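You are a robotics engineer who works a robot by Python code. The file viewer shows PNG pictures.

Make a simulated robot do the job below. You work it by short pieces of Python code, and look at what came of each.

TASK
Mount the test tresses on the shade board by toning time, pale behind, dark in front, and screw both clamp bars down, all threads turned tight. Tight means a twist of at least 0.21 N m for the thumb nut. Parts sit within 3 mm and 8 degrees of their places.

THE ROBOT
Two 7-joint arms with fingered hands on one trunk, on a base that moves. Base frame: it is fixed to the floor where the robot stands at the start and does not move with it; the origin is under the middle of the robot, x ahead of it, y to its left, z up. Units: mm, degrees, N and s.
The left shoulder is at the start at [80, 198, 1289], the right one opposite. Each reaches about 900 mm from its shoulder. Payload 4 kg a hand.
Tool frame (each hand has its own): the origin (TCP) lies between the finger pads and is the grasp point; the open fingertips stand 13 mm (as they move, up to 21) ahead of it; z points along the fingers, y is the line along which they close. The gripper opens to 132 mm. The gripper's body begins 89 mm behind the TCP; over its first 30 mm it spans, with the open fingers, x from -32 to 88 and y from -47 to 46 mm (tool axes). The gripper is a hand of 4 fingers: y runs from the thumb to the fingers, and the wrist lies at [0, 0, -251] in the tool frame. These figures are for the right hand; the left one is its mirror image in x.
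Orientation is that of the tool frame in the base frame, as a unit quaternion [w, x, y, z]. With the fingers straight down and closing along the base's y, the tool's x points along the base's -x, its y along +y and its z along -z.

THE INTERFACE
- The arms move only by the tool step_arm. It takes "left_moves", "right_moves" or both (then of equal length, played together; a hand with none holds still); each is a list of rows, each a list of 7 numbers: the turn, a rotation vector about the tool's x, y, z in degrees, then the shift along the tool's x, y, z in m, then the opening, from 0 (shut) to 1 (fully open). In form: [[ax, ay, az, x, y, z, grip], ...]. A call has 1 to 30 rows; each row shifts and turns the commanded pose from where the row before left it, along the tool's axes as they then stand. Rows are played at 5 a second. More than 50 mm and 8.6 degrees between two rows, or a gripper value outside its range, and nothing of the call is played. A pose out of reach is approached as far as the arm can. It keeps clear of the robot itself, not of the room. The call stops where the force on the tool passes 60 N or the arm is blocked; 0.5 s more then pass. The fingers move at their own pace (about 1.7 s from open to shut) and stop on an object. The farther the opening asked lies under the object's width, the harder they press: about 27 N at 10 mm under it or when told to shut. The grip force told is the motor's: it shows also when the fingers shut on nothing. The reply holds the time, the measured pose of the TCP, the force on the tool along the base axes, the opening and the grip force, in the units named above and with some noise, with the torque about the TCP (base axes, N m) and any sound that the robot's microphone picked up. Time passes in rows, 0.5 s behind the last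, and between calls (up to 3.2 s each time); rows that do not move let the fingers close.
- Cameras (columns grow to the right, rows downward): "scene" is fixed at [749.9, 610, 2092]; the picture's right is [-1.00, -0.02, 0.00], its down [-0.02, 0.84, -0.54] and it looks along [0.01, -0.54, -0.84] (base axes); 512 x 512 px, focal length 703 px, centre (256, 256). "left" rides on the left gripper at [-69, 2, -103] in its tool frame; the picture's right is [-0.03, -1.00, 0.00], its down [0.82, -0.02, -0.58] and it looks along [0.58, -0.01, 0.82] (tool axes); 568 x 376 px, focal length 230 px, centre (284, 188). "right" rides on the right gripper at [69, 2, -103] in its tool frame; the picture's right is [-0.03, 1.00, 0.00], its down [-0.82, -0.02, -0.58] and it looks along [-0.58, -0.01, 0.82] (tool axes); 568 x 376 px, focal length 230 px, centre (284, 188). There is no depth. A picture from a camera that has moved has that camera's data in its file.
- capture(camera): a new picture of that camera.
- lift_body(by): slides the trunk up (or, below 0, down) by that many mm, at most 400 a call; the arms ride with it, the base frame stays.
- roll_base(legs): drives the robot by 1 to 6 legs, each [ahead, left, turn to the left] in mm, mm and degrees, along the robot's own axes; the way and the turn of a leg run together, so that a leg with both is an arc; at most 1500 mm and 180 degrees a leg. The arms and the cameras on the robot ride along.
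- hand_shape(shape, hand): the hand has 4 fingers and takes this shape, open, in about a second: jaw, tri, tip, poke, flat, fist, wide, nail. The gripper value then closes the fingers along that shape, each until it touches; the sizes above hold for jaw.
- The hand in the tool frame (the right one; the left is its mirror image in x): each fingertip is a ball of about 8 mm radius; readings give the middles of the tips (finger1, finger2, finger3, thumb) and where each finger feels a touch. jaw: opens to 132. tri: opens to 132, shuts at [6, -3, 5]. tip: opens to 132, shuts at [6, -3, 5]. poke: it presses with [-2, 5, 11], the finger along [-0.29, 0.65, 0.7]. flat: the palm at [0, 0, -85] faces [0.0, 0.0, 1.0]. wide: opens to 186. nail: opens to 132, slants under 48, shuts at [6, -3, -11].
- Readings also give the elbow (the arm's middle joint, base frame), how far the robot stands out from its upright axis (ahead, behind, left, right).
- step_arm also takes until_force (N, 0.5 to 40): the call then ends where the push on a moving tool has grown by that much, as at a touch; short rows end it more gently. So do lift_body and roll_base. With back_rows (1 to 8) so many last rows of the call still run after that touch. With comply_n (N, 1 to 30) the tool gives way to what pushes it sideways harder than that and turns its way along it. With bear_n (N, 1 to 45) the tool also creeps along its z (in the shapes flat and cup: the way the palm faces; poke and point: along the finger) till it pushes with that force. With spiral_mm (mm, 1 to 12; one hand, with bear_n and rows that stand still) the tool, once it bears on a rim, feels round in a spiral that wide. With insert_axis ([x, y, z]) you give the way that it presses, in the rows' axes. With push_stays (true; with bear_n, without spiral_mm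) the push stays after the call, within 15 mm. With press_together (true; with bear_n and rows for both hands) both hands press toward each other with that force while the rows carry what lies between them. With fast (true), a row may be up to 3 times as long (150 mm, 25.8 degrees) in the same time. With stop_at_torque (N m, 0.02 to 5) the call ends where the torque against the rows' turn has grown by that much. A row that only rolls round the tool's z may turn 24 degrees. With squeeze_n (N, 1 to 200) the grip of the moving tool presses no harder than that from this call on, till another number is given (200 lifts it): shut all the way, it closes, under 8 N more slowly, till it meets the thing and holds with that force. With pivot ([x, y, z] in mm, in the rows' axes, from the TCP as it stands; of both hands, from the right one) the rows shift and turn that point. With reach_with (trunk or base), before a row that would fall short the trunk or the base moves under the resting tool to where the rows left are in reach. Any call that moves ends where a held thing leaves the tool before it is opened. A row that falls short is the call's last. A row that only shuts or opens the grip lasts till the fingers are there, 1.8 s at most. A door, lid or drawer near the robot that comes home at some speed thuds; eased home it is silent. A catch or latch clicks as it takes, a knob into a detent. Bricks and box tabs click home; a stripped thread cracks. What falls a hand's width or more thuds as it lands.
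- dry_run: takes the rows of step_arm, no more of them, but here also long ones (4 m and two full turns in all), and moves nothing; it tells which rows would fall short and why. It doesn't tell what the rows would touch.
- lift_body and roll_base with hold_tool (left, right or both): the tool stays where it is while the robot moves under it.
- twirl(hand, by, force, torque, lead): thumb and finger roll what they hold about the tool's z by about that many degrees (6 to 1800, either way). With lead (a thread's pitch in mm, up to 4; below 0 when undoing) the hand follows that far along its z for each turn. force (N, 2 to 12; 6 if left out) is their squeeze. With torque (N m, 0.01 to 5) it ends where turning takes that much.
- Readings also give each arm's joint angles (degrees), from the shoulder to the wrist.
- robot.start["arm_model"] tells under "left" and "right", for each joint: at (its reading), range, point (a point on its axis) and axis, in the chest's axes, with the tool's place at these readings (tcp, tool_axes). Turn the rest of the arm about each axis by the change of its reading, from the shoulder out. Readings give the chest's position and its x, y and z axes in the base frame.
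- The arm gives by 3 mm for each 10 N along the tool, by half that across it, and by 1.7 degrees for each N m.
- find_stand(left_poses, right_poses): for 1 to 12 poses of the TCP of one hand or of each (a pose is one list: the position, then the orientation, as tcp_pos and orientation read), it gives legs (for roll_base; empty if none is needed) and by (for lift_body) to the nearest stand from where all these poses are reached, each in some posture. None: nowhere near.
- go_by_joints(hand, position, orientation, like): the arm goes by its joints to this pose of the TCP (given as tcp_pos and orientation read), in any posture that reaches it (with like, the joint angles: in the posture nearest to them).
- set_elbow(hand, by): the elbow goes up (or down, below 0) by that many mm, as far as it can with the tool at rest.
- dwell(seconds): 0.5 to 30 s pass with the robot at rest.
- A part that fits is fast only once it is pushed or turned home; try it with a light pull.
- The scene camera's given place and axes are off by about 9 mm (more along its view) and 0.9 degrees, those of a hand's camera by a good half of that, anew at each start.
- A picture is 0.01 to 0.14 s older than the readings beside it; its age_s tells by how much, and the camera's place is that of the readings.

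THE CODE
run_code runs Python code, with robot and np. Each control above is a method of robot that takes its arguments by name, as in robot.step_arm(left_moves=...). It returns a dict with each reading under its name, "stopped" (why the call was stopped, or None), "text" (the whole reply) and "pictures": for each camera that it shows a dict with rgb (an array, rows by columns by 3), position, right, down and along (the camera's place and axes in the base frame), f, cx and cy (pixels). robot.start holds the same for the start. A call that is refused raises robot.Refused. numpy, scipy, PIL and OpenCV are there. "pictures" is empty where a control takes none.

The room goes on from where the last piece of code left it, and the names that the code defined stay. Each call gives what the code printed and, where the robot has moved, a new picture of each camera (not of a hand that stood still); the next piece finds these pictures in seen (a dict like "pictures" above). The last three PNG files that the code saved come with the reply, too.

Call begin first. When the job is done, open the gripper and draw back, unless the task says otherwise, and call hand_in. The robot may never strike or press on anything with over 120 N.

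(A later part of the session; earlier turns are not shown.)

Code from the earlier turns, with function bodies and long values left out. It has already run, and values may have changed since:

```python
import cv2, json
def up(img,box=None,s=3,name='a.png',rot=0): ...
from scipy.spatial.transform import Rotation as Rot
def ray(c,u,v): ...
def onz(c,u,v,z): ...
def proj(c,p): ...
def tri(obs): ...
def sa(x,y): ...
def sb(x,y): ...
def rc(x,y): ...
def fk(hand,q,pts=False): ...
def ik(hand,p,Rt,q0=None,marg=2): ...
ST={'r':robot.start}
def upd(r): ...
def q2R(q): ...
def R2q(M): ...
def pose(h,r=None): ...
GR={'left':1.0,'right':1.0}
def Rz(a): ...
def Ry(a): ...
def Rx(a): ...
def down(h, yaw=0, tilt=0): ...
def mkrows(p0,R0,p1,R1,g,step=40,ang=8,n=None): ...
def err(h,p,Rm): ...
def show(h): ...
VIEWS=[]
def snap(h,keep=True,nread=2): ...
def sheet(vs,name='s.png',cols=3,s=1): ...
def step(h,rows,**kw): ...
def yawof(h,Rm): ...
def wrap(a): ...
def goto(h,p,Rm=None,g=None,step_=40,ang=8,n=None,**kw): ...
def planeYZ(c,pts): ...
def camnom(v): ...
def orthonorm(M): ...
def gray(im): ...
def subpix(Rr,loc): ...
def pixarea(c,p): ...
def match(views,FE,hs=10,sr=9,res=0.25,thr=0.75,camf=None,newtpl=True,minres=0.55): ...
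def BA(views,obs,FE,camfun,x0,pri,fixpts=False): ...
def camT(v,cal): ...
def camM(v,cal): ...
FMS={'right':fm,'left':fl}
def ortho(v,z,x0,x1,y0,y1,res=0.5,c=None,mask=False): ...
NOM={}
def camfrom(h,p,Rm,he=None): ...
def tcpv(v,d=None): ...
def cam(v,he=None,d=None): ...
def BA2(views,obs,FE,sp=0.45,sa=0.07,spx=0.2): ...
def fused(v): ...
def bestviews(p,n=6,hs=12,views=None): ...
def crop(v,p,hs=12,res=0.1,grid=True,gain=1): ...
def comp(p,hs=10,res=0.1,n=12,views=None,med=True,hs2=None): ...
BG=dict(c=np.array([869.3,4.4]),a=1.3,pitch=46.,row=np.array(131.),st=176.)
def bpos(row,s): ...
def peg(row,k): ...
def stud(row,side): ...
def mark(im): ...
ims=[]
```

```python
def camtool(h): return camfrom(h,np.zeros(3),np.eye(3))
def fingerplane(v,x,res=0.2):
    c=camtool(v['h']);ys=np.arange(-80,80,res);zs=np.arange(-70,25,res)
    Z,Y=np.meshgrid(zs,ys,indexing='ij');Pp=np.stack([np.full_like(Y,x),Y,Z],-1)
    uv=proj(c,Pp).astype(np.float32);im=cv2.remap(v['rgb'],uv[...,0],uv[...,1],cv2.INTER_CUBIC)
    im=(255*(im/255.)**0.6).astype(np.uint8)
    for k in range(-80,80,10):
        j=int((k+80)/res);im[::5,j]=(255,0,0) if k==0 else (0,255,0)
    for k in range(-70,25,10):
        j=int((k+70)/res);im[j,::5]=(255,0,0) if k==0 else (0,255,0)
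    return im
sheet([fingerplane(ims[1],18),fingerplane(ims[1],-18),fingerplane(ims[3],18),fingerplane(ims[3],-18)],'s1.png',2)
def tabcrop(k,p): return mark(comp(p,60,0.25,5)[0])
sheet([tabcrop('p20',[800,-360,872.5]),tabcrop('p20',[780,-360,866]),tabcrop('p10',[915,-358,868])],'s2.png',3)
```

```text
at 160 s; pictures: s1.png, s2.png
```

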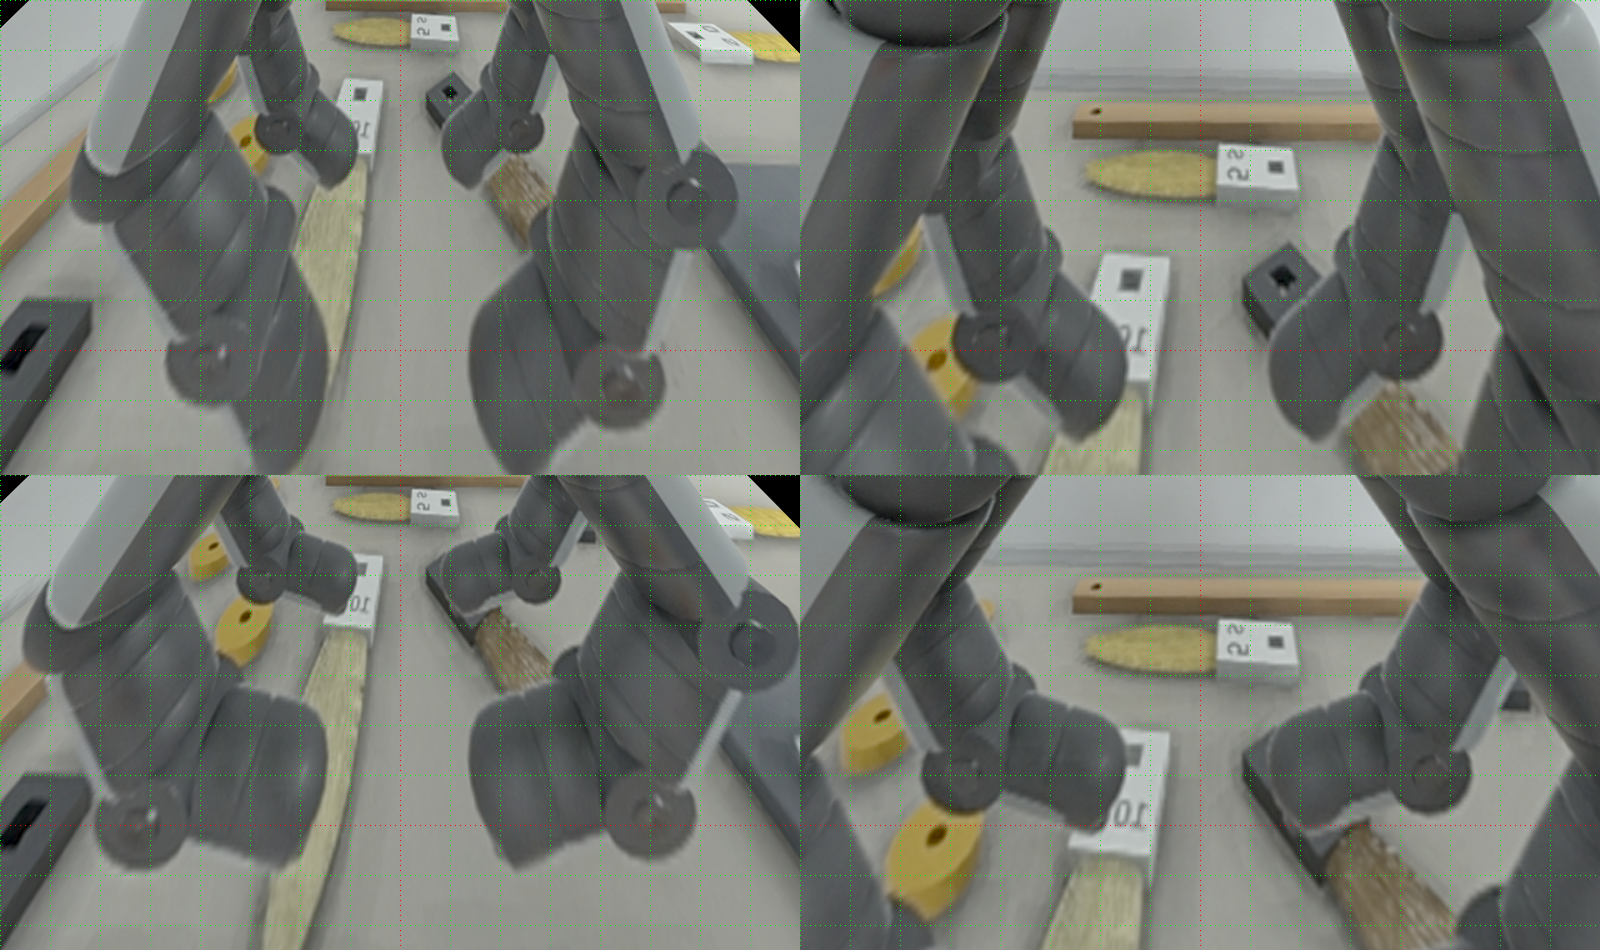

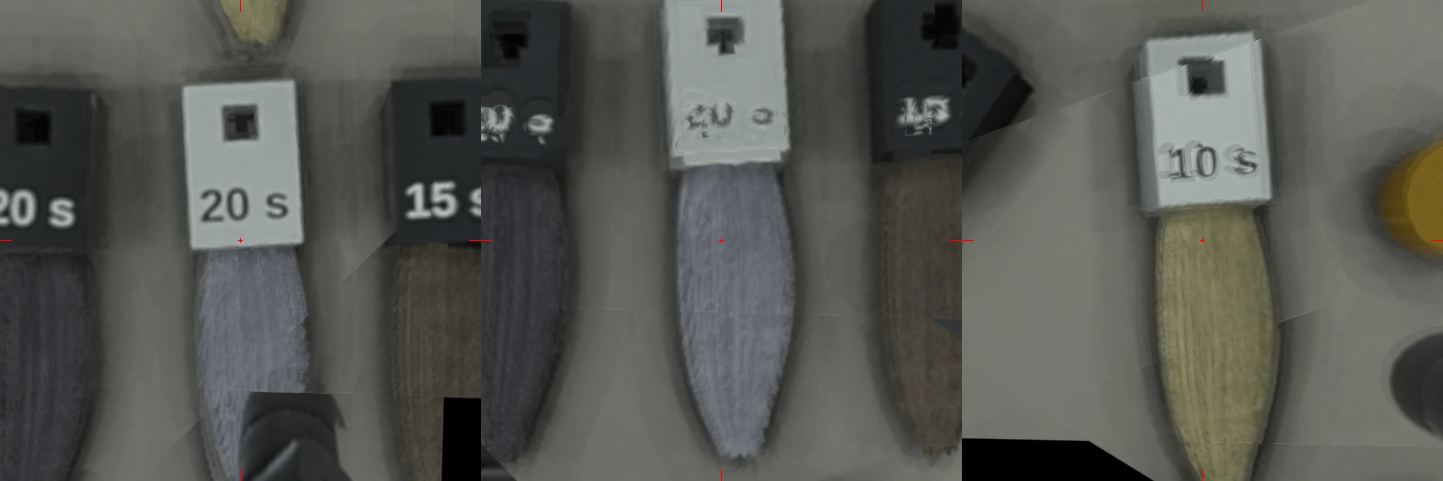

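```python
ims2=[]
for sh,g in (('jaw',0.21),('wide',0.15),('tip',0.05)):
    r=upd(robot.hand_shape(shape=sh,hand='right'));print(sh,r['right_finger_gap'],r['right_fingertips'])
    r=step('right',[[0,0,0,0,0,0,g]]*3);print(g,r['right_finger_gap'],r['right_fingertips']);ims2.append(snap('right',False))
sheet([fingerplane(v,x) for v in ims2 for x in (18,-18)],'s1.png',2)
```

```text
jaw 121.9 [[17.7, 72.7, 6.2], [-17.8, 72.9, 6.2], [-18.3, -73.3, 4.9], [18.3, -73.5, 5.4]]
0.21 26.8 [[17.5, 21.0, 6.5], [-18.0, 21.0, 5.4], [-17.5, -22.8, 5.5], [18.0, -22.3, 4.9]]
wide 157.7 [[17.8, 100.3, -10.9], [-18.7, 100.9, -11.3], [-18.4, -101.9, -12.5], [19.1, -98.8, -11.7]]
0.15 27.7 [[18.0, 22.2, 4.5], [-17.5, 22.2, 4.8], [-18.4, -21.2, 4.7], [18.6, -21.9, 4.9]]
tip 122.4 [[18.5, 73.1, 6.1], [-18.3, 73.2, 6.2], [-17.5, -73.3, 4.9], [17.8, -73.2, 5.0]]
0.05 6.0 [[17.5, 10.2, 4.6], [-17.5, 10.9, 5.6], [-18.2, -10.4, 5.3], [17.5, -11.2, 5.1]]
at 174 s; pictures: scene, right, s1.png
```

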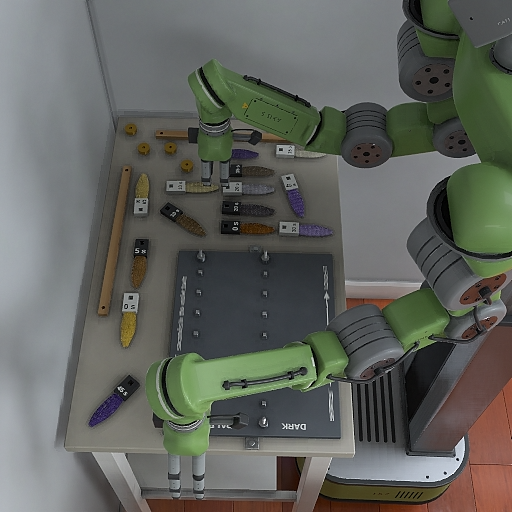

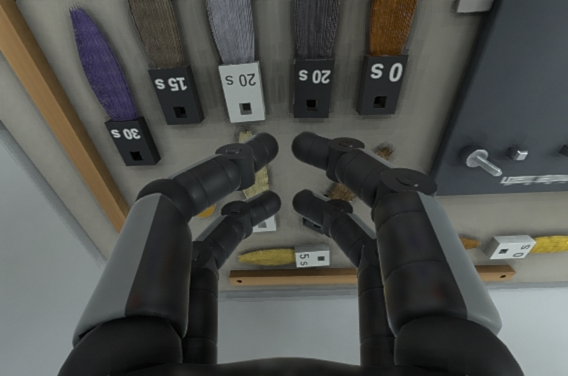

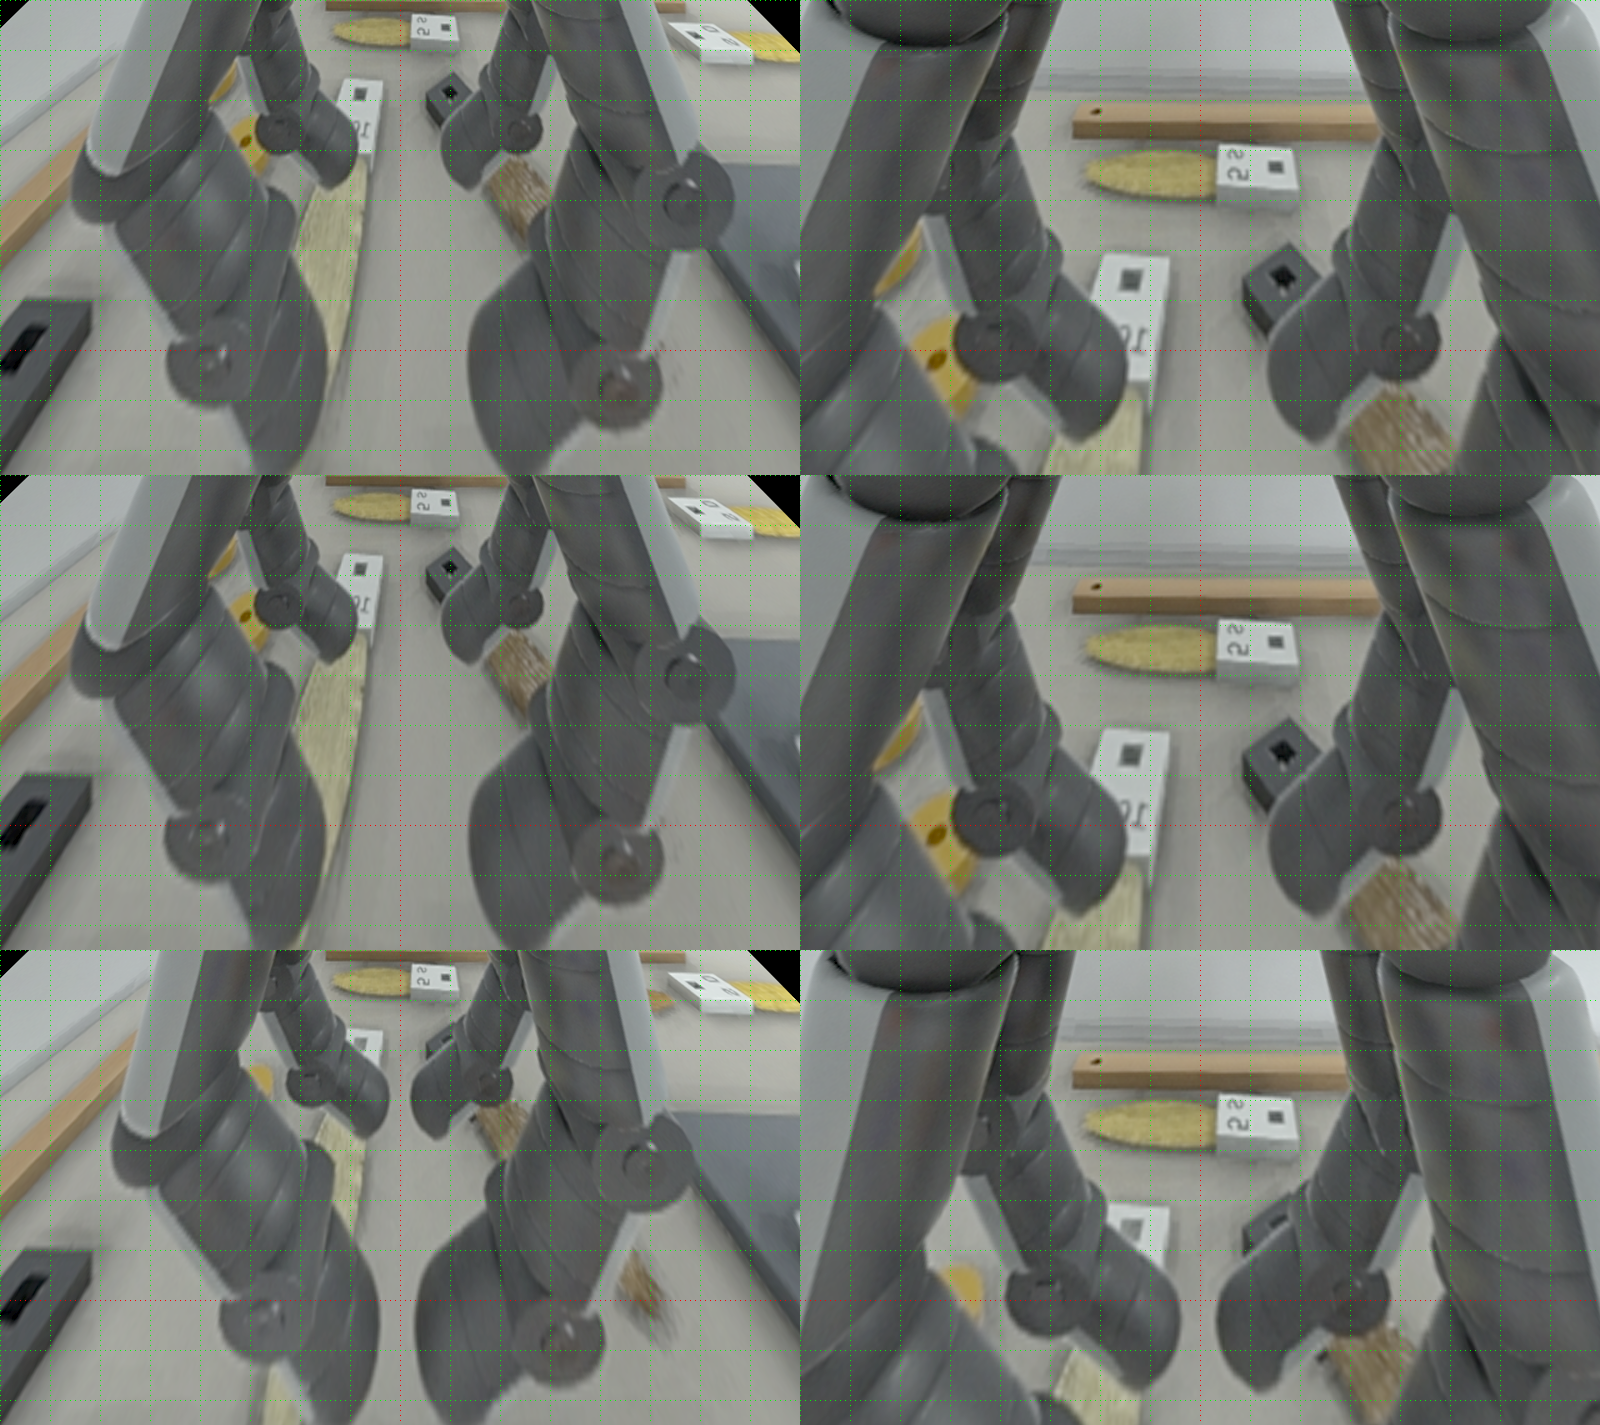

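```python
from scipy.optimize import minimize
from scipy.ndimage import map_coordinates, gaussian_filter
ZT=872.5
# tab frame: origin at the hole's middle on the top face, x toward the hole end (hair at -x)
def seg(a,b,n,inset=1.2):
    a=np.array(a,float);b=np.array(b,float);d=(b-a)/np.linalg.norm(b-a);t=np.linspace(0,1,n)[:,None]
    return (a+d*inset)*(1-t)+(b-d*inset)*t
def tabedges(e=10.3,l=30.5,w=14,hh=4.4):
    E=[(seg((e,-w),(e,w),14),(1,0)),(seg((-l,-w),(-l,w),14),(-1,0)),(seg((-l,w),(e,w),20),(0,1)),(seg((-l,-w),(e,-w),20),(0,-1)),
       (seg((hh,-hh),(hh,hh),7),(-1,0)),(seg((-hh,-hh),(-hh,hh),7),(1,0)),(seg((-hh,hh),(hh,hh),7),(0,-1)),(seg((-hh,-hh),(hh,-hh),7),(0,1))]
    return [(np.c_[p,np.zeros(len(p))],np.r_[n,0.]) for p,n in E]
def limg(v,s=0.5):
    key='L%g'%s
    if key not in v: v[key]=np.stack([gaussian_filter(np.log(v['rgb'][...,k].astype(float)+12),s) for k in range(3)],-1)
    return v[key]
def samp(im,uv): return np.stack([map_coordinates(im[...,k],[uv[:,1],uv[:,0]],order=1,mode='nearest') for k in range(3)],-1)
def edgescore(v,c,E,p,Rm,d=0.6,s=0.5,usemask=True,per=False):
    im=limg(v,s);out=[]
    for pts,n in E:
        a=proj(c,(pts+n*d)@Rm.T+p);b=proj(c,(pts-n*d)@Rm.T+p)
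        ok=(a[:,0]>1)&(a[:,0]<566)&(a[:,1]>1)&(a[:,1]<374)
        if usemask: ok&=v.get('fm',FMS[v['h']])[np.clip(a[:,1],0,375).astype(int),np.clip(a[:,0],0,567).astype(int)]==0
        g=(samp(im,a)-samp(im,b))*ok[:,None]
        out.append(np.linalg.norm(g.sum(0)))
    return out if per else sum(out)
def fittab(x0,views,z=ZT,E=None):
    E=E or tabedges();cs=[cam(v) for v in views]
    def f(x,d,s): return -sum(edgescore(v,c,E,np.array([x[0],x[1],z]),Rz(x[2]),d,s) for v,c in zip(views,cs))
    x=np.array(x0,float)
    for d,s,sz in ((1.8,1.5,2),(0.6,0.5,0.6)):
        x=minimize(f,x,args=(d,s),method='Nelder-Mead',options=dict(initial_simplex=x+np.vstack([np.zeros(3),np.diag([sz,sz,2*sz])]),xatol=0.02,fatol=0.01)).x
    return x
def tabview(v,p,Rm,res=0.2,c=None,draw=True,gam=0.6,ext=(18,38,21)):
    c=c or cam(v);xs=np.arange(ext[0],-ext[1],-res);ys=np.arange(ext[2],-ext[2],-res);X,Y=np.meshgrid(xs,ys,indexing='ij')
    uv=proj(c,np.stack([X,Y,0*X],-1)@Rm.T+p).astype(np.float32);im=cv2.remap(v['rgb'],uv[...,0],uv[...,1],cv2.INTER_CUBIC)
    im=(255*(im/255.)**gam).astype(np.uint8)
    if draw:
        for pts,n in tabedges():
            for q in pts[::2]: im[int(round((ext[0]-q[0])/res)),int(round((ext[2]-q[1])/res))]=(255,0,0)
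    return im
TAB={'p10':(958,-357,2),'p20':(829.5,-360,2),'d0':(826,-255,2),'d20':(828,-308,2),'d15':(830,-412,2),'d30':(868,-466,2),'d10':(957,-293,-33),'p5':(1018,-288,92),'d5':(998,-203,-88),'p30':(706,-257,2),'p45':(700,-392,-70),'p0':(1005,-77,-88),'d45':(982,104,-130),'p15':(711,-477,2)}
def tabviews(k,n=5):
    x=TAB[k];p=np.r_[x[:2],ZT]+Rz(x[2])@[-10,0,0];return [VIEWS[i] for i in bestviews(p,n,18)]
out=[]
for k in TAB:
    vs=tabviews(k)
    if not vs: print(k,'no views');continue
    TAB[k]=fittab(TAB[k],vs);print(k,TAB[k].round(2),len(vs))
    out.append(tabview(vs[0],np.r_[TAB[k][:2],ZT],Rz(TAB[k][2])))
sheet(out,'s1.png',7)
```

```text
p10 [ 953.87 -357.54    4.11] 5
p20 [ 829.2  -360.02    3.27] 5
d0 [ 8.2726e+02 -2.5615e+02  2.3000e-01] 5
d20 [ 828.18 -308.08   -2.38] 5
d15 [ 830.14 -411.49    1.47] 5
d30 [ 867.08 -461.12    1.36] 5
d10 [ 955.21 -296.09  -34.04] 5
p5 [1022.01 -289.6    92.25] 5
d5 [ 999.75 -204.04  -88.82] 5
p30 [ 702.38 -258.59   -0.91] 5
p45 [ 696.09 -391.71  -72.26] 5
p0 [1005.21  -72.6   -88.3 ] 5
d45 [ 981.23  107.09 -128.1 ] 5
p15 [ 7.1421e+02 -4.7479e+02  6.7000e-01] 3
at 174 s; pictures: s1.png
```

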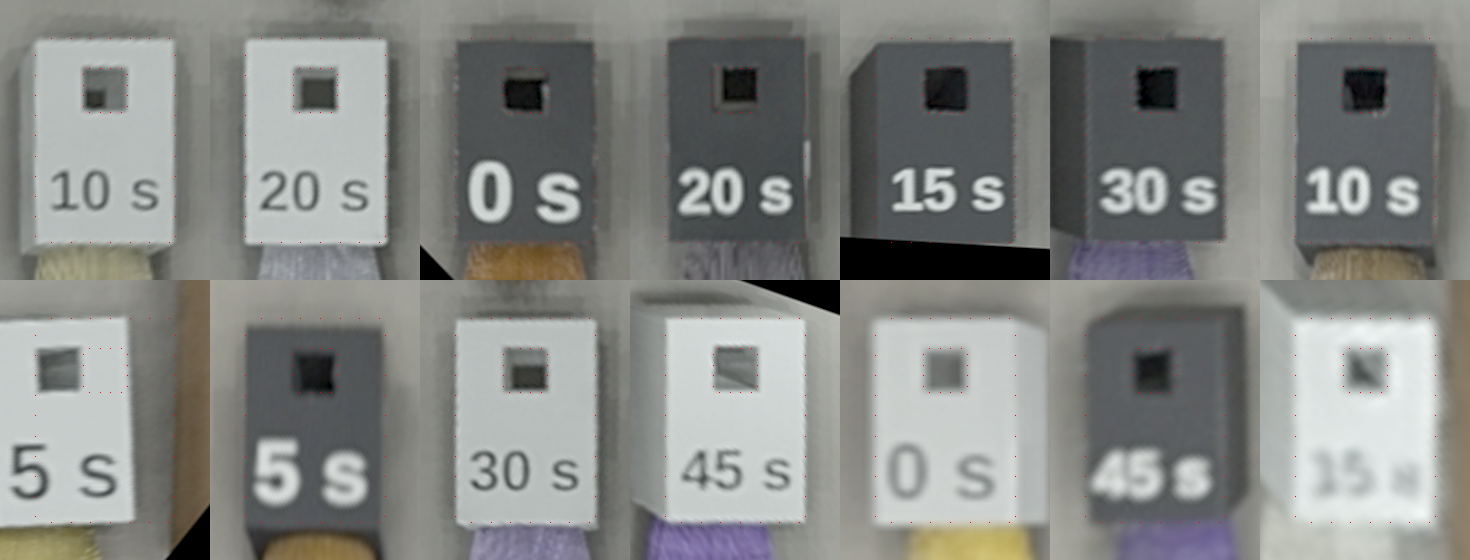

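```python
np.set_printoptions(suppress=True,linewidth=160)
def tabedges(e=10.1,l=30.2,w=14,hh=4.4):
    E=[(seg((e,-w),(e,w),14),(1,0)),(seg((-l,-w),(-l,w),14),(-1,0)),(seg((-l,w),(e,w),20),(0,1)),(seg((-l,-w),(e,-w),20),(0,-1)),
       (seg((hh,-hh),(hh,hh),7),(-1,0)),(seg((-hh,-hh),(-hh,hh),7),(1,0)),(seg((-hh,hh),(hh,hh),7),(0,-1)),(seg((-hh,-hh),(hh,-hh),7),(0,1))]
    return [(np.c_[p,np.zeros(len(p))],np.r_[n,0.]) for p,n in E]
TAB['p5']=fittab((1013,-289.6,94),tabviews('p5'));print(TAB['p5'])
def rel(h,d=(0,0,0),dyaw=0,g=None,n=None,step_=30,dR=None,**kw):
    p0,R0=pose(h);g=GR[h] if g is None else g
    R1=(Rz(dyaw) if dR is None else dR)@R0
    return step(h,mkrows(p0,R0,p0+np.array(d,float),R1,g,step_,8,n),**kw)
def wgoto(h,p,Rm=None,**kw): return goto(h,np.array(p,float)-NOM[h]['b'],Rm,**kw)
def grip(h,gap,n=1,**kw): return step(h,[[0,0,0,0,0,0,gap/132.]]*n,**kw)
wgoto('right',(803,-60,945),down('right',0),g=34/132)
wgoto('right',(803,-60,893),down('right',0));v0=snap('right',False);print(tcpv(v0)[0])
r=rel('right',(0,0,-12),n=12,until_force=2);print(r['text'])
v1=snap('right',False);print(tcpv(v1)[0]);show('right')
rel('right',(0,0,12));v2=snap('right',False);print(tcpv(v2)[0]);
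sheet([v0,v1],'s1.png',2,1.5)
```

```text
[1012.79832197 -290.01579537   94.39811947]
[801.147626   -58.29940835 895.36520728]
STOPPED stopped in row 10 (right hand): the force on the tool changed by as much as was asked; the commanded pose now lies on the row's line, as far along as the tool got
clock: 180.2
left_tcp_pos: [850.3, 252.3, 972.0]
left_orientation: [-0.002, 1.0, 0.0, -0.001]
left_wrist_force: [1.1, -0.2, -0.6]
left_ft_torque: [0.0, -0.01, 0.03]
left_finger_gap: 131.9
left_gripper_force: 0.1
left_shape: jaw
left_fingertips: [[-18.4, 73.5, 4.7], [17.9, 73.8, 4.9], [17.2, -73.8, 5.0], [-18.4, -73.8, 5.1]]
left_joint angles: [24.9, -17.7, 88.3, 45.0, 113.4, 155.3, -1.4]
left_elbow: [587.0, 126.3, 1126.0]
right_tcp_pos: [802.4, -60.3, 887.1]
right_orientation: [-0.003, 0.002, 1.0, -0.001]
right_wrist_force: [-0.3, -0.3, 0.0]
right_ft_torque: [-0.03, 0.01, 0.0]
right_finger_gap: 33.7
right_gripper_force: 0.0
right_shape: tip
right_fingertips: [[18.3, 25.4, 5.1], [-18.0, 25.2, 5.0], [-18.8, -25.6, 4.6], [18.4, -24.8, 4.2]]
right_joint angles: [-38.3, -11.9, 61.3, 62.2, 121.6, 146.0, 70.3]
right_elbow: [570.0, -246.6, 1058.2]
right joints allow a turn about the tool's z of: [110.0, -260.0]
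trunk travel left (down, up): [-716.0, 124.0]
robot x, y, heading: [397.2, -120.3, 0.4]
stands out: [503.0, 275.0, 455.0, 301.0]
chest position: [400.3, -120.1, 1305.0]
chest axes: [[1.0, 0.0044, -0.0018], [-0.0044, 1.0, -0.001], [0.0018, 0.001, 1.0]]
stopped in row 10 (right hand): the force on the tool changed by as much as was asked; the commanded pose now lies on the row's line, as far along as the tool got
[800.30948844 -58.95792059 887.09100757]
right [802.4, -60.3, 887.2] [-0.003, 0.002, 1.0, -0.001] F [-0.7, -1.0, -0.3] T [0.0, -0.03, 0.02] gap 33.7 0.1 q [-38.3, -11.9, 61.3, 62.2, 121.6, 146.0, 70.3]
[800.29319563 -58.52782463 898.31275119]
at 182 s; pictures: scene, right, s1.png
```

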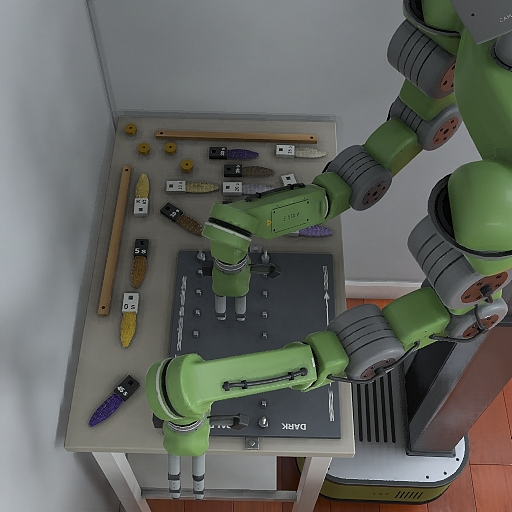

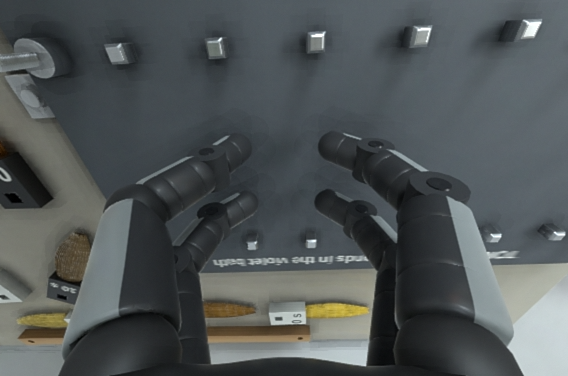

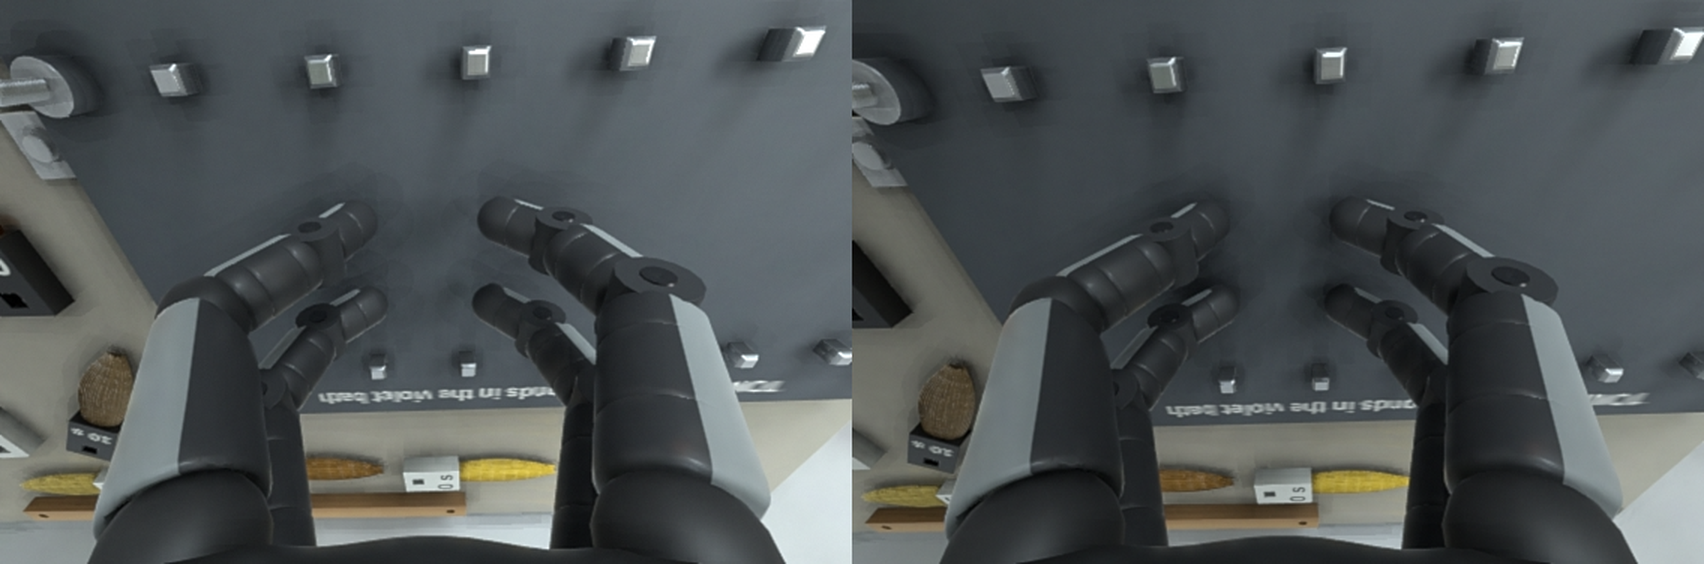

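```python
def fmask_closed():
    m=np.zeros((376,568),np.uint8)
    cv2.fillPoly(m,[np.array([(55,376),(100,200),(140,175),(200,140),(240,128),(256,145),(245,175),(262,195),(255,218),(205,262),(212,352),(290,350),(362,354),(368,262),(320,218),(308,195),(330,175),(313,148),(325,127),(385,135),(440,165),(470,190),(520,376)])],1)
    return m
FC={'right':fmask_closed()}
BV=[]
for v in (v0,v2): v['fm']=FC['right'];BV.append(v)
wgoto('right',(803,-60,925),down('right',0))
for p in [(803,-130,925),(803,0,925),(803,70,925),(800,135,925),(860,100,925),(900,20,925),(915,-50,925),(915,-125,925)]:
    r=wgoto('right',p,down('right',0));v=snap('right',False);v['fm']=FC['right'];BV.append(v)
ims=[]
for row in 'pd':
    for p in [stud(row,1)]+[peg(row,k) for k in range(7)]+[stud(row,-1)]:
        b=bestviews(p,1,8,BV);ims.append(mark(crop(BV[b[0]],p,9.5,0.1,False,1.3)) if b else np.zeros((191,191,3),np.uint8))
sheet(ims,'s1.png',9)
sheet([crop(v0,peg('d',k),8,0.04,True,1.3) for k in (3,4,5,6)],'s2.png',4)
```

```text
STOPPED stopped in row 2 (left hand): the force on the tool passed its limit at 64 N (the readings are from after the stop) (hand on the other arm); the commanded pose is now the measured one
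at 196 s; hardest force stop 64 N; pictures: scene, right, left, s1.png, s2.png
```

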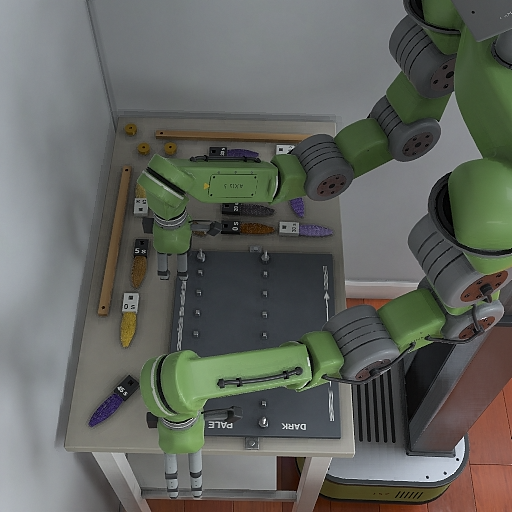

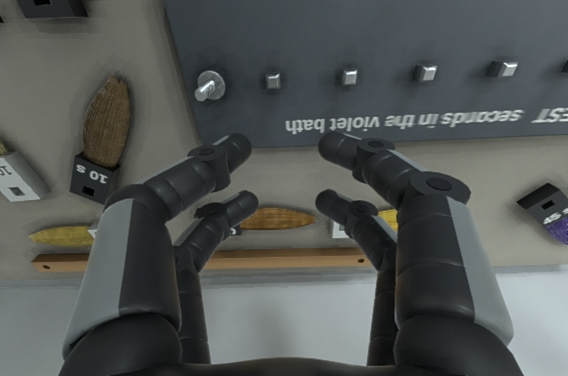

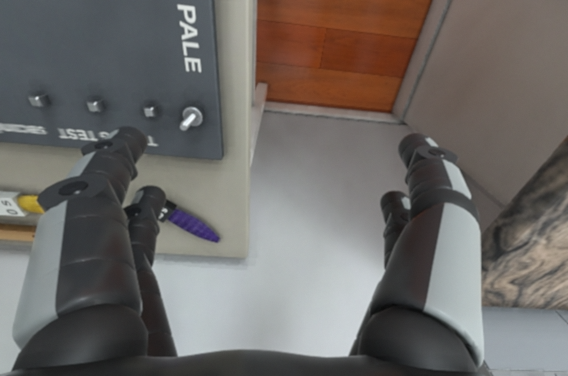

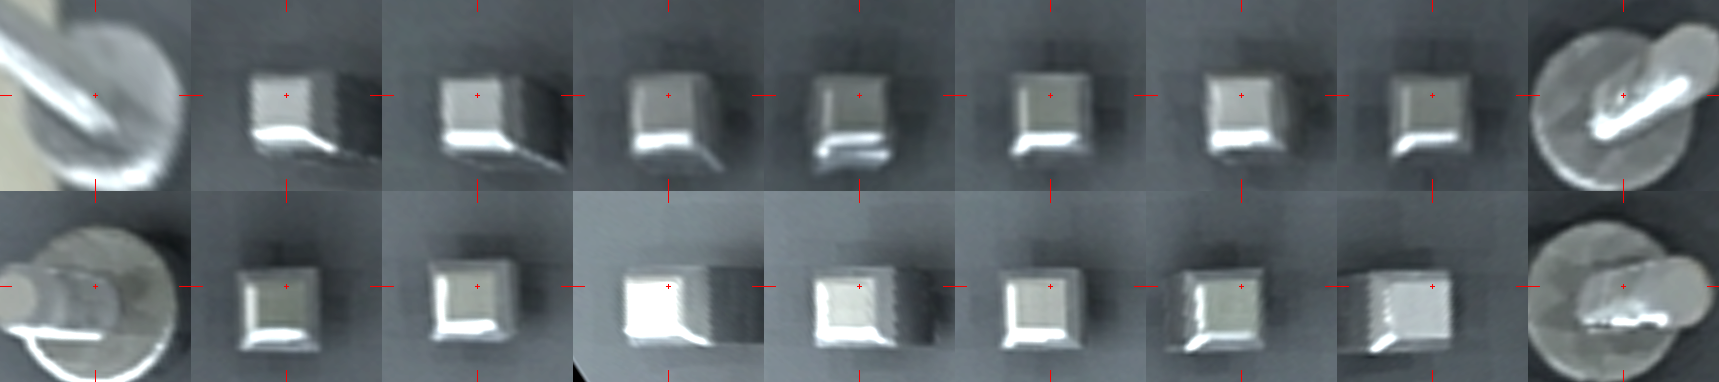

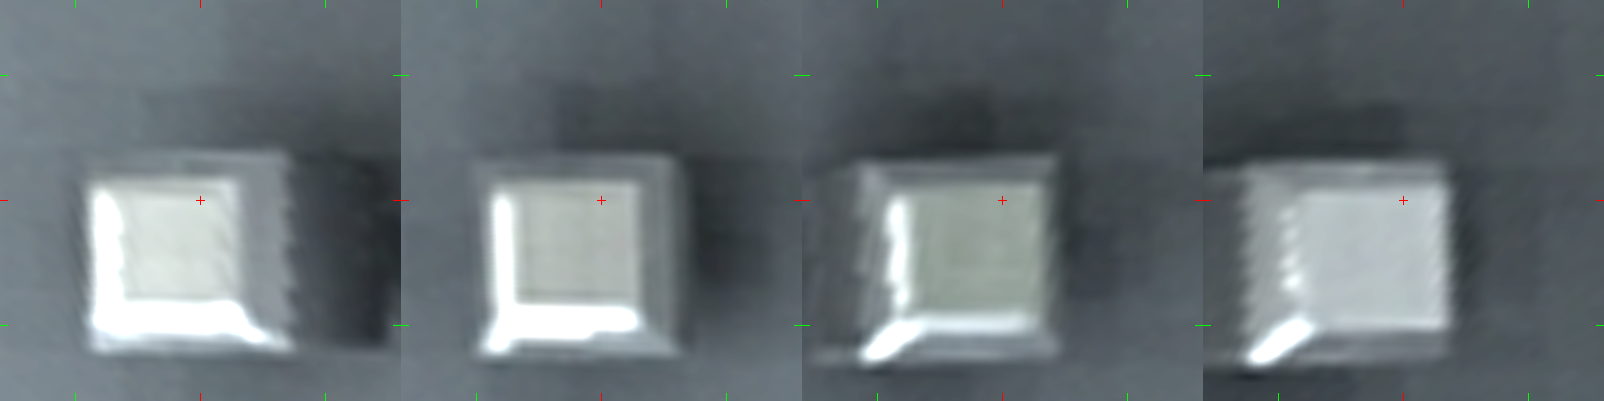

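```python
def chestT():
    r=ST['r'];return np.array(r['chest position']),np.array(r['chest axes']).T
def armpts(h,p=None,Rm=None):
    c,A=chestT();q=ST['r'][h+'_joint angles']
    if p is not None: q,e=ik(h,A.T@(np.array(p)-c),A.T@Rm,q,marg=-1)
    T,Ax,PP=fk(h,q,True);sx=1 if h=='right' else -1
    ch=[PP[2],PP[3],PP[4],PP[5],PP[6],T];pts=[]
    for a,b in zip(ch[:-1],ch[1:]): pts+=[a+(b-a)*t for t in np.linspace(0,1,6)]
    pts.append(T+Ax@[60*sx,0,-103])
    return np.array(pts)@A.T+c
def armgap(h,p,Rm):
    o='left' if h=='right' else 'right';a=armpts(h,p,Rm);b=armpts(o)
    return np.linalg.norm(a[:,None]-b[None],axis=-1).min()
_goto=goto
def goto(h,p,Rm=None,guard=200,**kw):
    p0,R0=pose(h);Rm=R0 if Rm is None else Rm;p=np.array(p,float)
    if np.linalg.norm(p-p0)>25:
        g0=armgap(h,p0,R0);g=min(armgap(h,p,Rm),armgap(h,(p+p0)/2,Rm))
        if g<guard and g<g0: raise RuntimeError('arms too near: %.0f'%g)
    r=_goto(h,p,Rm,**kw)
    if r['stopped'] and 'until_force' not in kw: raise RuntimeError('stopped')
    return r
show('left');show('right');print(armgap('right',*pose('right')))
goto('left',(850,300,975),down('left',0),g=0.3);goto('left',(730,410,975),down('left',70));a=snap('left',False)
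goto('left',(690,430,972),down('left',130));b=snap('left',False);show('left')
sheet([a,b],'s1.png',2,1.5)
```

```text
left [860.7, 251.5, 975.9] [-0.005, 0.999, 0.049, 0.006] F [-1.0, -0.3, -0.6] T [0.03, 0.01, 0.0] gap 131.6 0.1 q [24.1, -15.3, 85.1, 46.9, 113.2, 155.5, 4.6]
right [915.6, -127.3, 927.4] [0.002, 0.001, 1.0, 0.002] F [0.7, -0.2, 1.1] T [0.01, 0.01, -0.02] gap 34.2 0.0 q [-23.4, 5.3, 54.6, 53.8, 118.6, 149.7, 52.2]
360.0457667342502
left [690.1, 430.0, 972.9] [-0.001, 0.425, 0.905, -0.001] F [1.0, -0.3, 0.1] T [-0.01, 0.02, -0.02] gap 39.7 0.0 q [58.8, -14.9, 81.4, 51.7, 104.7, 165.1, 85.4]
at 203 s; pictures: scene, left, s1.png
```

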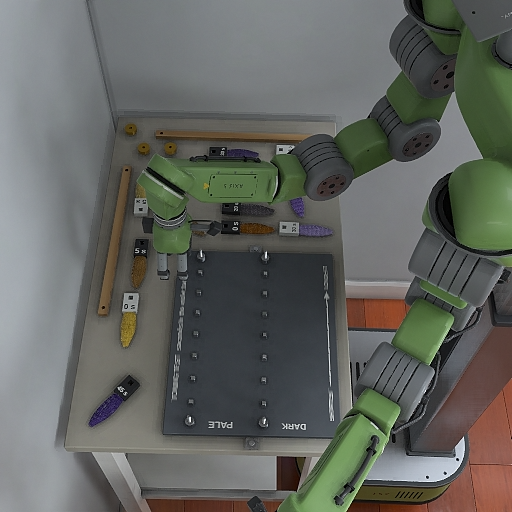

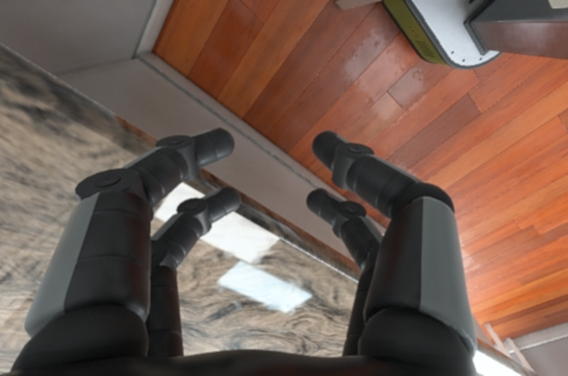

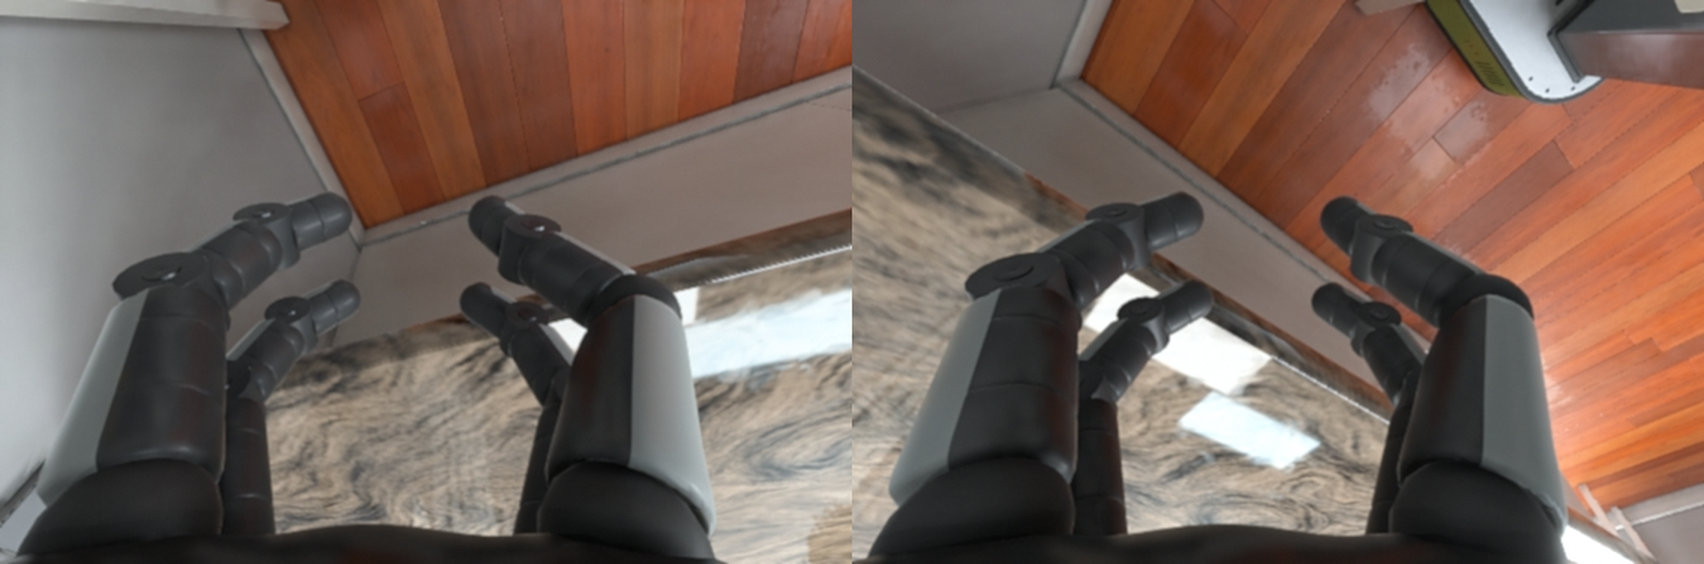

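```python
PARKL=(650,450,975)
goto('left',PARKL,down('left',70))
def sq(hh,z,n=6):
    E=[(seg((hh,-hh),(hh,hh),n,0.7),(1,0)),(seg((-hh,-hh),(-hh,hh),n,0.7),(-1,0)),(seg((-hh,hh),(hh,hh),n,0.7),(0,1)),(seg((-hh,-hh),(hh,-hh),n,0.7),(0,-1))]
    return [(np.c_[p,np.full(len(p),z)],np.r_[nn,0.]) for p,nn in E]
def circ(r,z=0,n=16):
    E=[]
    for a in np.arange(n)*2*np.pi/n:
        t=a+np.array([-1,0,1])*2*np.pi/n/3;E.append((np.c_[r*np.cos(t),r*np.sin(t),np.full(3,z)],np.array([np.cos(a),np.sin(a),0])))
    return E
def pack(E): return np.vstack([p for p,n in E]),np.vstack([np.tile(n,(len(p),1)) for p,n in E]),np.concatenate([[i]*len(p) for i,(p,n) in enumerate(E)])
def fastscore(v,c,PK,p,Rm,d=0.5,s=0.4,cap=0.5):
    pts,nn,idx=PK;im=limg(v,s)
    a=proj(c,(pts+nn*d)@Rm.T+p);b=proj(c,(pts-nn*d)@Rm.T+p)
    ok=(a[:,0]>1)&(a[:,0]<566)&(a[:,1]>1)&(a[:,1]<374)
    ok&=v.get('fm',FMS[v['h']])[np.clip(a[:,1],0,375).astype(int),np.clip(a[:,0],0,567).astype(int)]==0
    g=(samp(im,a)-samp(im,b))*ok[:,None]
    G=np.stack([np.bincount(idx,g[:,k]) for k in range(3)],-1);cnt=np.bincount(idx)
    m=np.linalg.norm(G,axis=1)/cnt
    return (cnt*cap*np.log1p(m/cap)).sum()
PEGK=pack(sq(2.9,0.3)+sq(4.0,-1.6));COLK=pack(circ(8.0))
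def fitxy(v,c,PK,p,Rm,rng=3,stp=0.5,**kw):
    gs=np.arange(-rng,rng+.01,stp);sc=np.array([[fastscore(v,c,PK,p+[a,b,0],Rm,**kw) for b in gs] for a in gs])
    i,j=np.unravel_index(sc.argmax(),sc.shape);x=np.array([gs[i],gs[j]])
    r=minimize(lambda x:-fastscore(v,c,PK,p+[x[0],x[1],0],Rm,**kw),x,method='Nelder-Mead',options=dict(initial_simplex=x+np.array([[0,0],[.3,0],[0,.3]]),xatol=0.02,fatol=0.01))
    return r.x,-r.fun
def visible(v,c,p,hs=6):
    if (p-c['position'])@c['along']<20: return False
    return ortho(v,p[2],p[0]-hs,p[0]+hs,p[1]-hs,p[1]+hs,2,c,True)[1].min()>0
def items(): return [((row,k),peg(row,k),PEGK) for row in 'pd' for k in range(7)]+[((row,'LR'[s<0]),stud(row,s),COLK) for row in 'pd' for s in (1,-1)]
MEAS=[]
for i,v in enumerate(BV):
    c=cam(v);line=[]
    for key,p,PK in items():
        if visible(v,c,p) and pixarea(c,p)>0.75:
            x,sc=fitxy(v,c,PK,p+[-1,0,0],Rz(1.25),2.5);x=x+[-1,0];MEAS.append((i,key,p[:2]+x,np.linalg.norm((p-c['position'])[:2])/(c['position'][2]-p[2])))
            line.append('%s%s(%.1f,%.1f)'%(*key,*x))
    print(i,c['position'].round(),' '.join(line))
```

```text
0 [ 732.  -58. 1000.] p4(-0.8,1.3) p5(-0.8,1.0) d2(-2.2,1.4) d3(-2.3,1.2) d4(-2.4,1.2) d5(-2.5,1.6) d6(-2.4,1.1) dR(-2.5,2.3)
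1 [ 731.  -58. 1003.] p4(-1.9,0.6) p5(-1.7,0.6) d2(-2.8,0.5) d3(-2.8,0.6) d4(-2.9,0.7) d5(-2.8,1.1) d6(-2.9,0.8) dR(-2.9,2.0)
2 [ 735. -132. 1029.] p6(-1.1,0.7) d3(-1.1,0.3) d4(-1.4,0.5) d5(-1.5,0.7) d6(-1.7,1.1) dR(-1.7,2.2)
3 [ 730.    1. 1029.] p3(-1.7,0.6) d1(-2.5,0.6) d2(-2.7,0.7) d3(-2.8,0.9) d4(-3.0,1.2) d5(-3.0,0.9) d6(-3.1,1.1)
4 [ 735.   72. 1030.] d0(-1.5,0.9) d1(-1.6,1.0) d2(-1.6,1.3) d3(-1.8,1.0) d4(-1.8,1.1) dL(-1.0,-0.1)
5 [ 727.  136. 1027.] p0(-1.2,1.0) d0(-2.5,0.9) d1(-2.5,1.4) d2(-2.5,0.8) d3(-2.6,0.8) dL(-2.2,-0.3)
6 [ 752.  110. 1027.] p4(-1.8,-0.5) p5(-2.2,-0.4)
7 [ 832.   19. 1029.] p0(-1.5,0.4) p1(-1.8,0.3) p2(-1.0,0.5) p3(-2.0,0.7) p4(-2.1,0.6) p5(-2.0,0.5) p6(-2.0,0.3)
8 [ 844.  -49. 1030.] p1(-1.6,-0.2) p2(-1.7,-0.0) p3(-1.8,0.0) p4(-1.1,0.1) p5(-1.9,0.3) p6(-2.0,0.1) pR(-2.1,1.2)
9 [ 843. -127. 1031.] p3(-1.3,-0.1) p4(-1.5,-0.1) p5(-1.1,0.1) p6(-1.8,0.2) pR(-1.8,1.2)
at 205 s; pictures: scene, left
```

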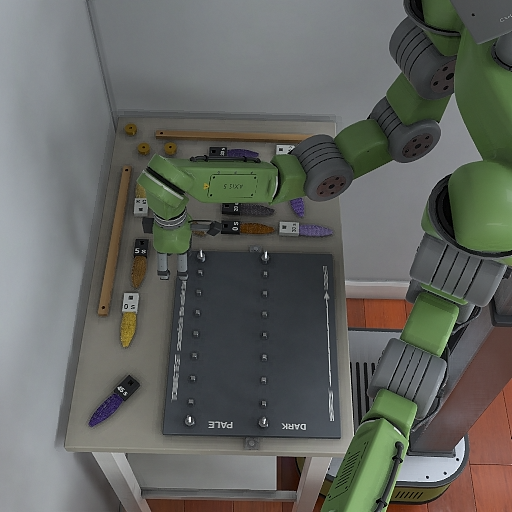

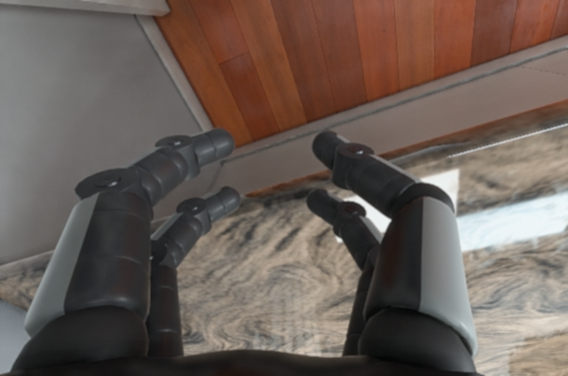

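```python
BG.update(c=np.array([867.8,4.9]),a=1.2,row=131.8,st=175.)
def look(h):
    v=snap(h,False);v['fm']=FC[h];return v
def hover(h,k,off=10,z=900,gap=35,flip=0,via=940):
    x=TAB[k];Rm=down(h,x[2]+flip);p=np.r_[x[:2],0]+Rz(x[2])@[-off,0,0]
    p0,_=pose(h)
    if np.linalg.norm(p0[:2]-p[:2])>15:
        if p0[2]<via-8: rel(h,(0,0,via-p0[2]))
        r=wgoto(h,np.r_[p[:2],via],Rm,g=gap/132)
        if r['short']: raise RuntimeError('short')
    r=wgoto(h,np.r_[p[:2],z],Rm,g=gap/132,step_=20)
    if r['short']: raise RuntimeError('short')
def aligntab(h,k,off=10,flip=0,dy=0):
    v=look(h);x=fittab(TAB[k],[v]);p,Rm=tcpv(v)
    tgt=np.r_[x[:2],0]+Rz(x[2])@[-off,dy,0];d=np.r_[tgt[:2]-p[:2],0];dyaw=wrap(x[2]+flip-yawof(h,Rm))
    tilt=np.degrees(Rot.from_matrix(down(h,yawof(h,Rm))@Rm.T).as_rotvec())
    print(k,'seen',x.round(2),'map diff',(x-TAB[k]).round(2),'move',d.round(2),round(dyaw,2),'z',p[2].round(1),'tilt',tilt.round(2))
    return v,x,p,d,Rot.from_rotvec(np.radians(tilt)).as_matrix(),dyaw
h='right';k='p10'
hover(h,k)
v,x,p,d,dT,dyaw=aligntab(h,k)
rel(h,d+[0,0,-10],dR=Rz(dyaw)@dT)
v1,x,p,d,dT,dyaw=aligntab(h,k)
sheet([v,v1],'s1.png',2,1.5);sheet([tabview(v1,np.r_[x[:2],ZT],Rz(x[2]),0.1)],'s2.png',1)
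```

```text
p10 seen [ 953.83 -357.42    4.38] map diff [-0.04  0.12  0.27] move [ 3.07 -1.96  0.  ] 0.17 z 900.5 tilt [ 0.08 -0.43  0.  ]
p10 seen [ 953.72 -357.54    4.16] map diff [-0.15 -0.    0.05] move [-0.83  1.11  0.  ] -0.09 z 890.2 tilt [ 0.07  0.1  -0.  ]
at 210 s; pictures: scene, right, s1.png, s2.png
```

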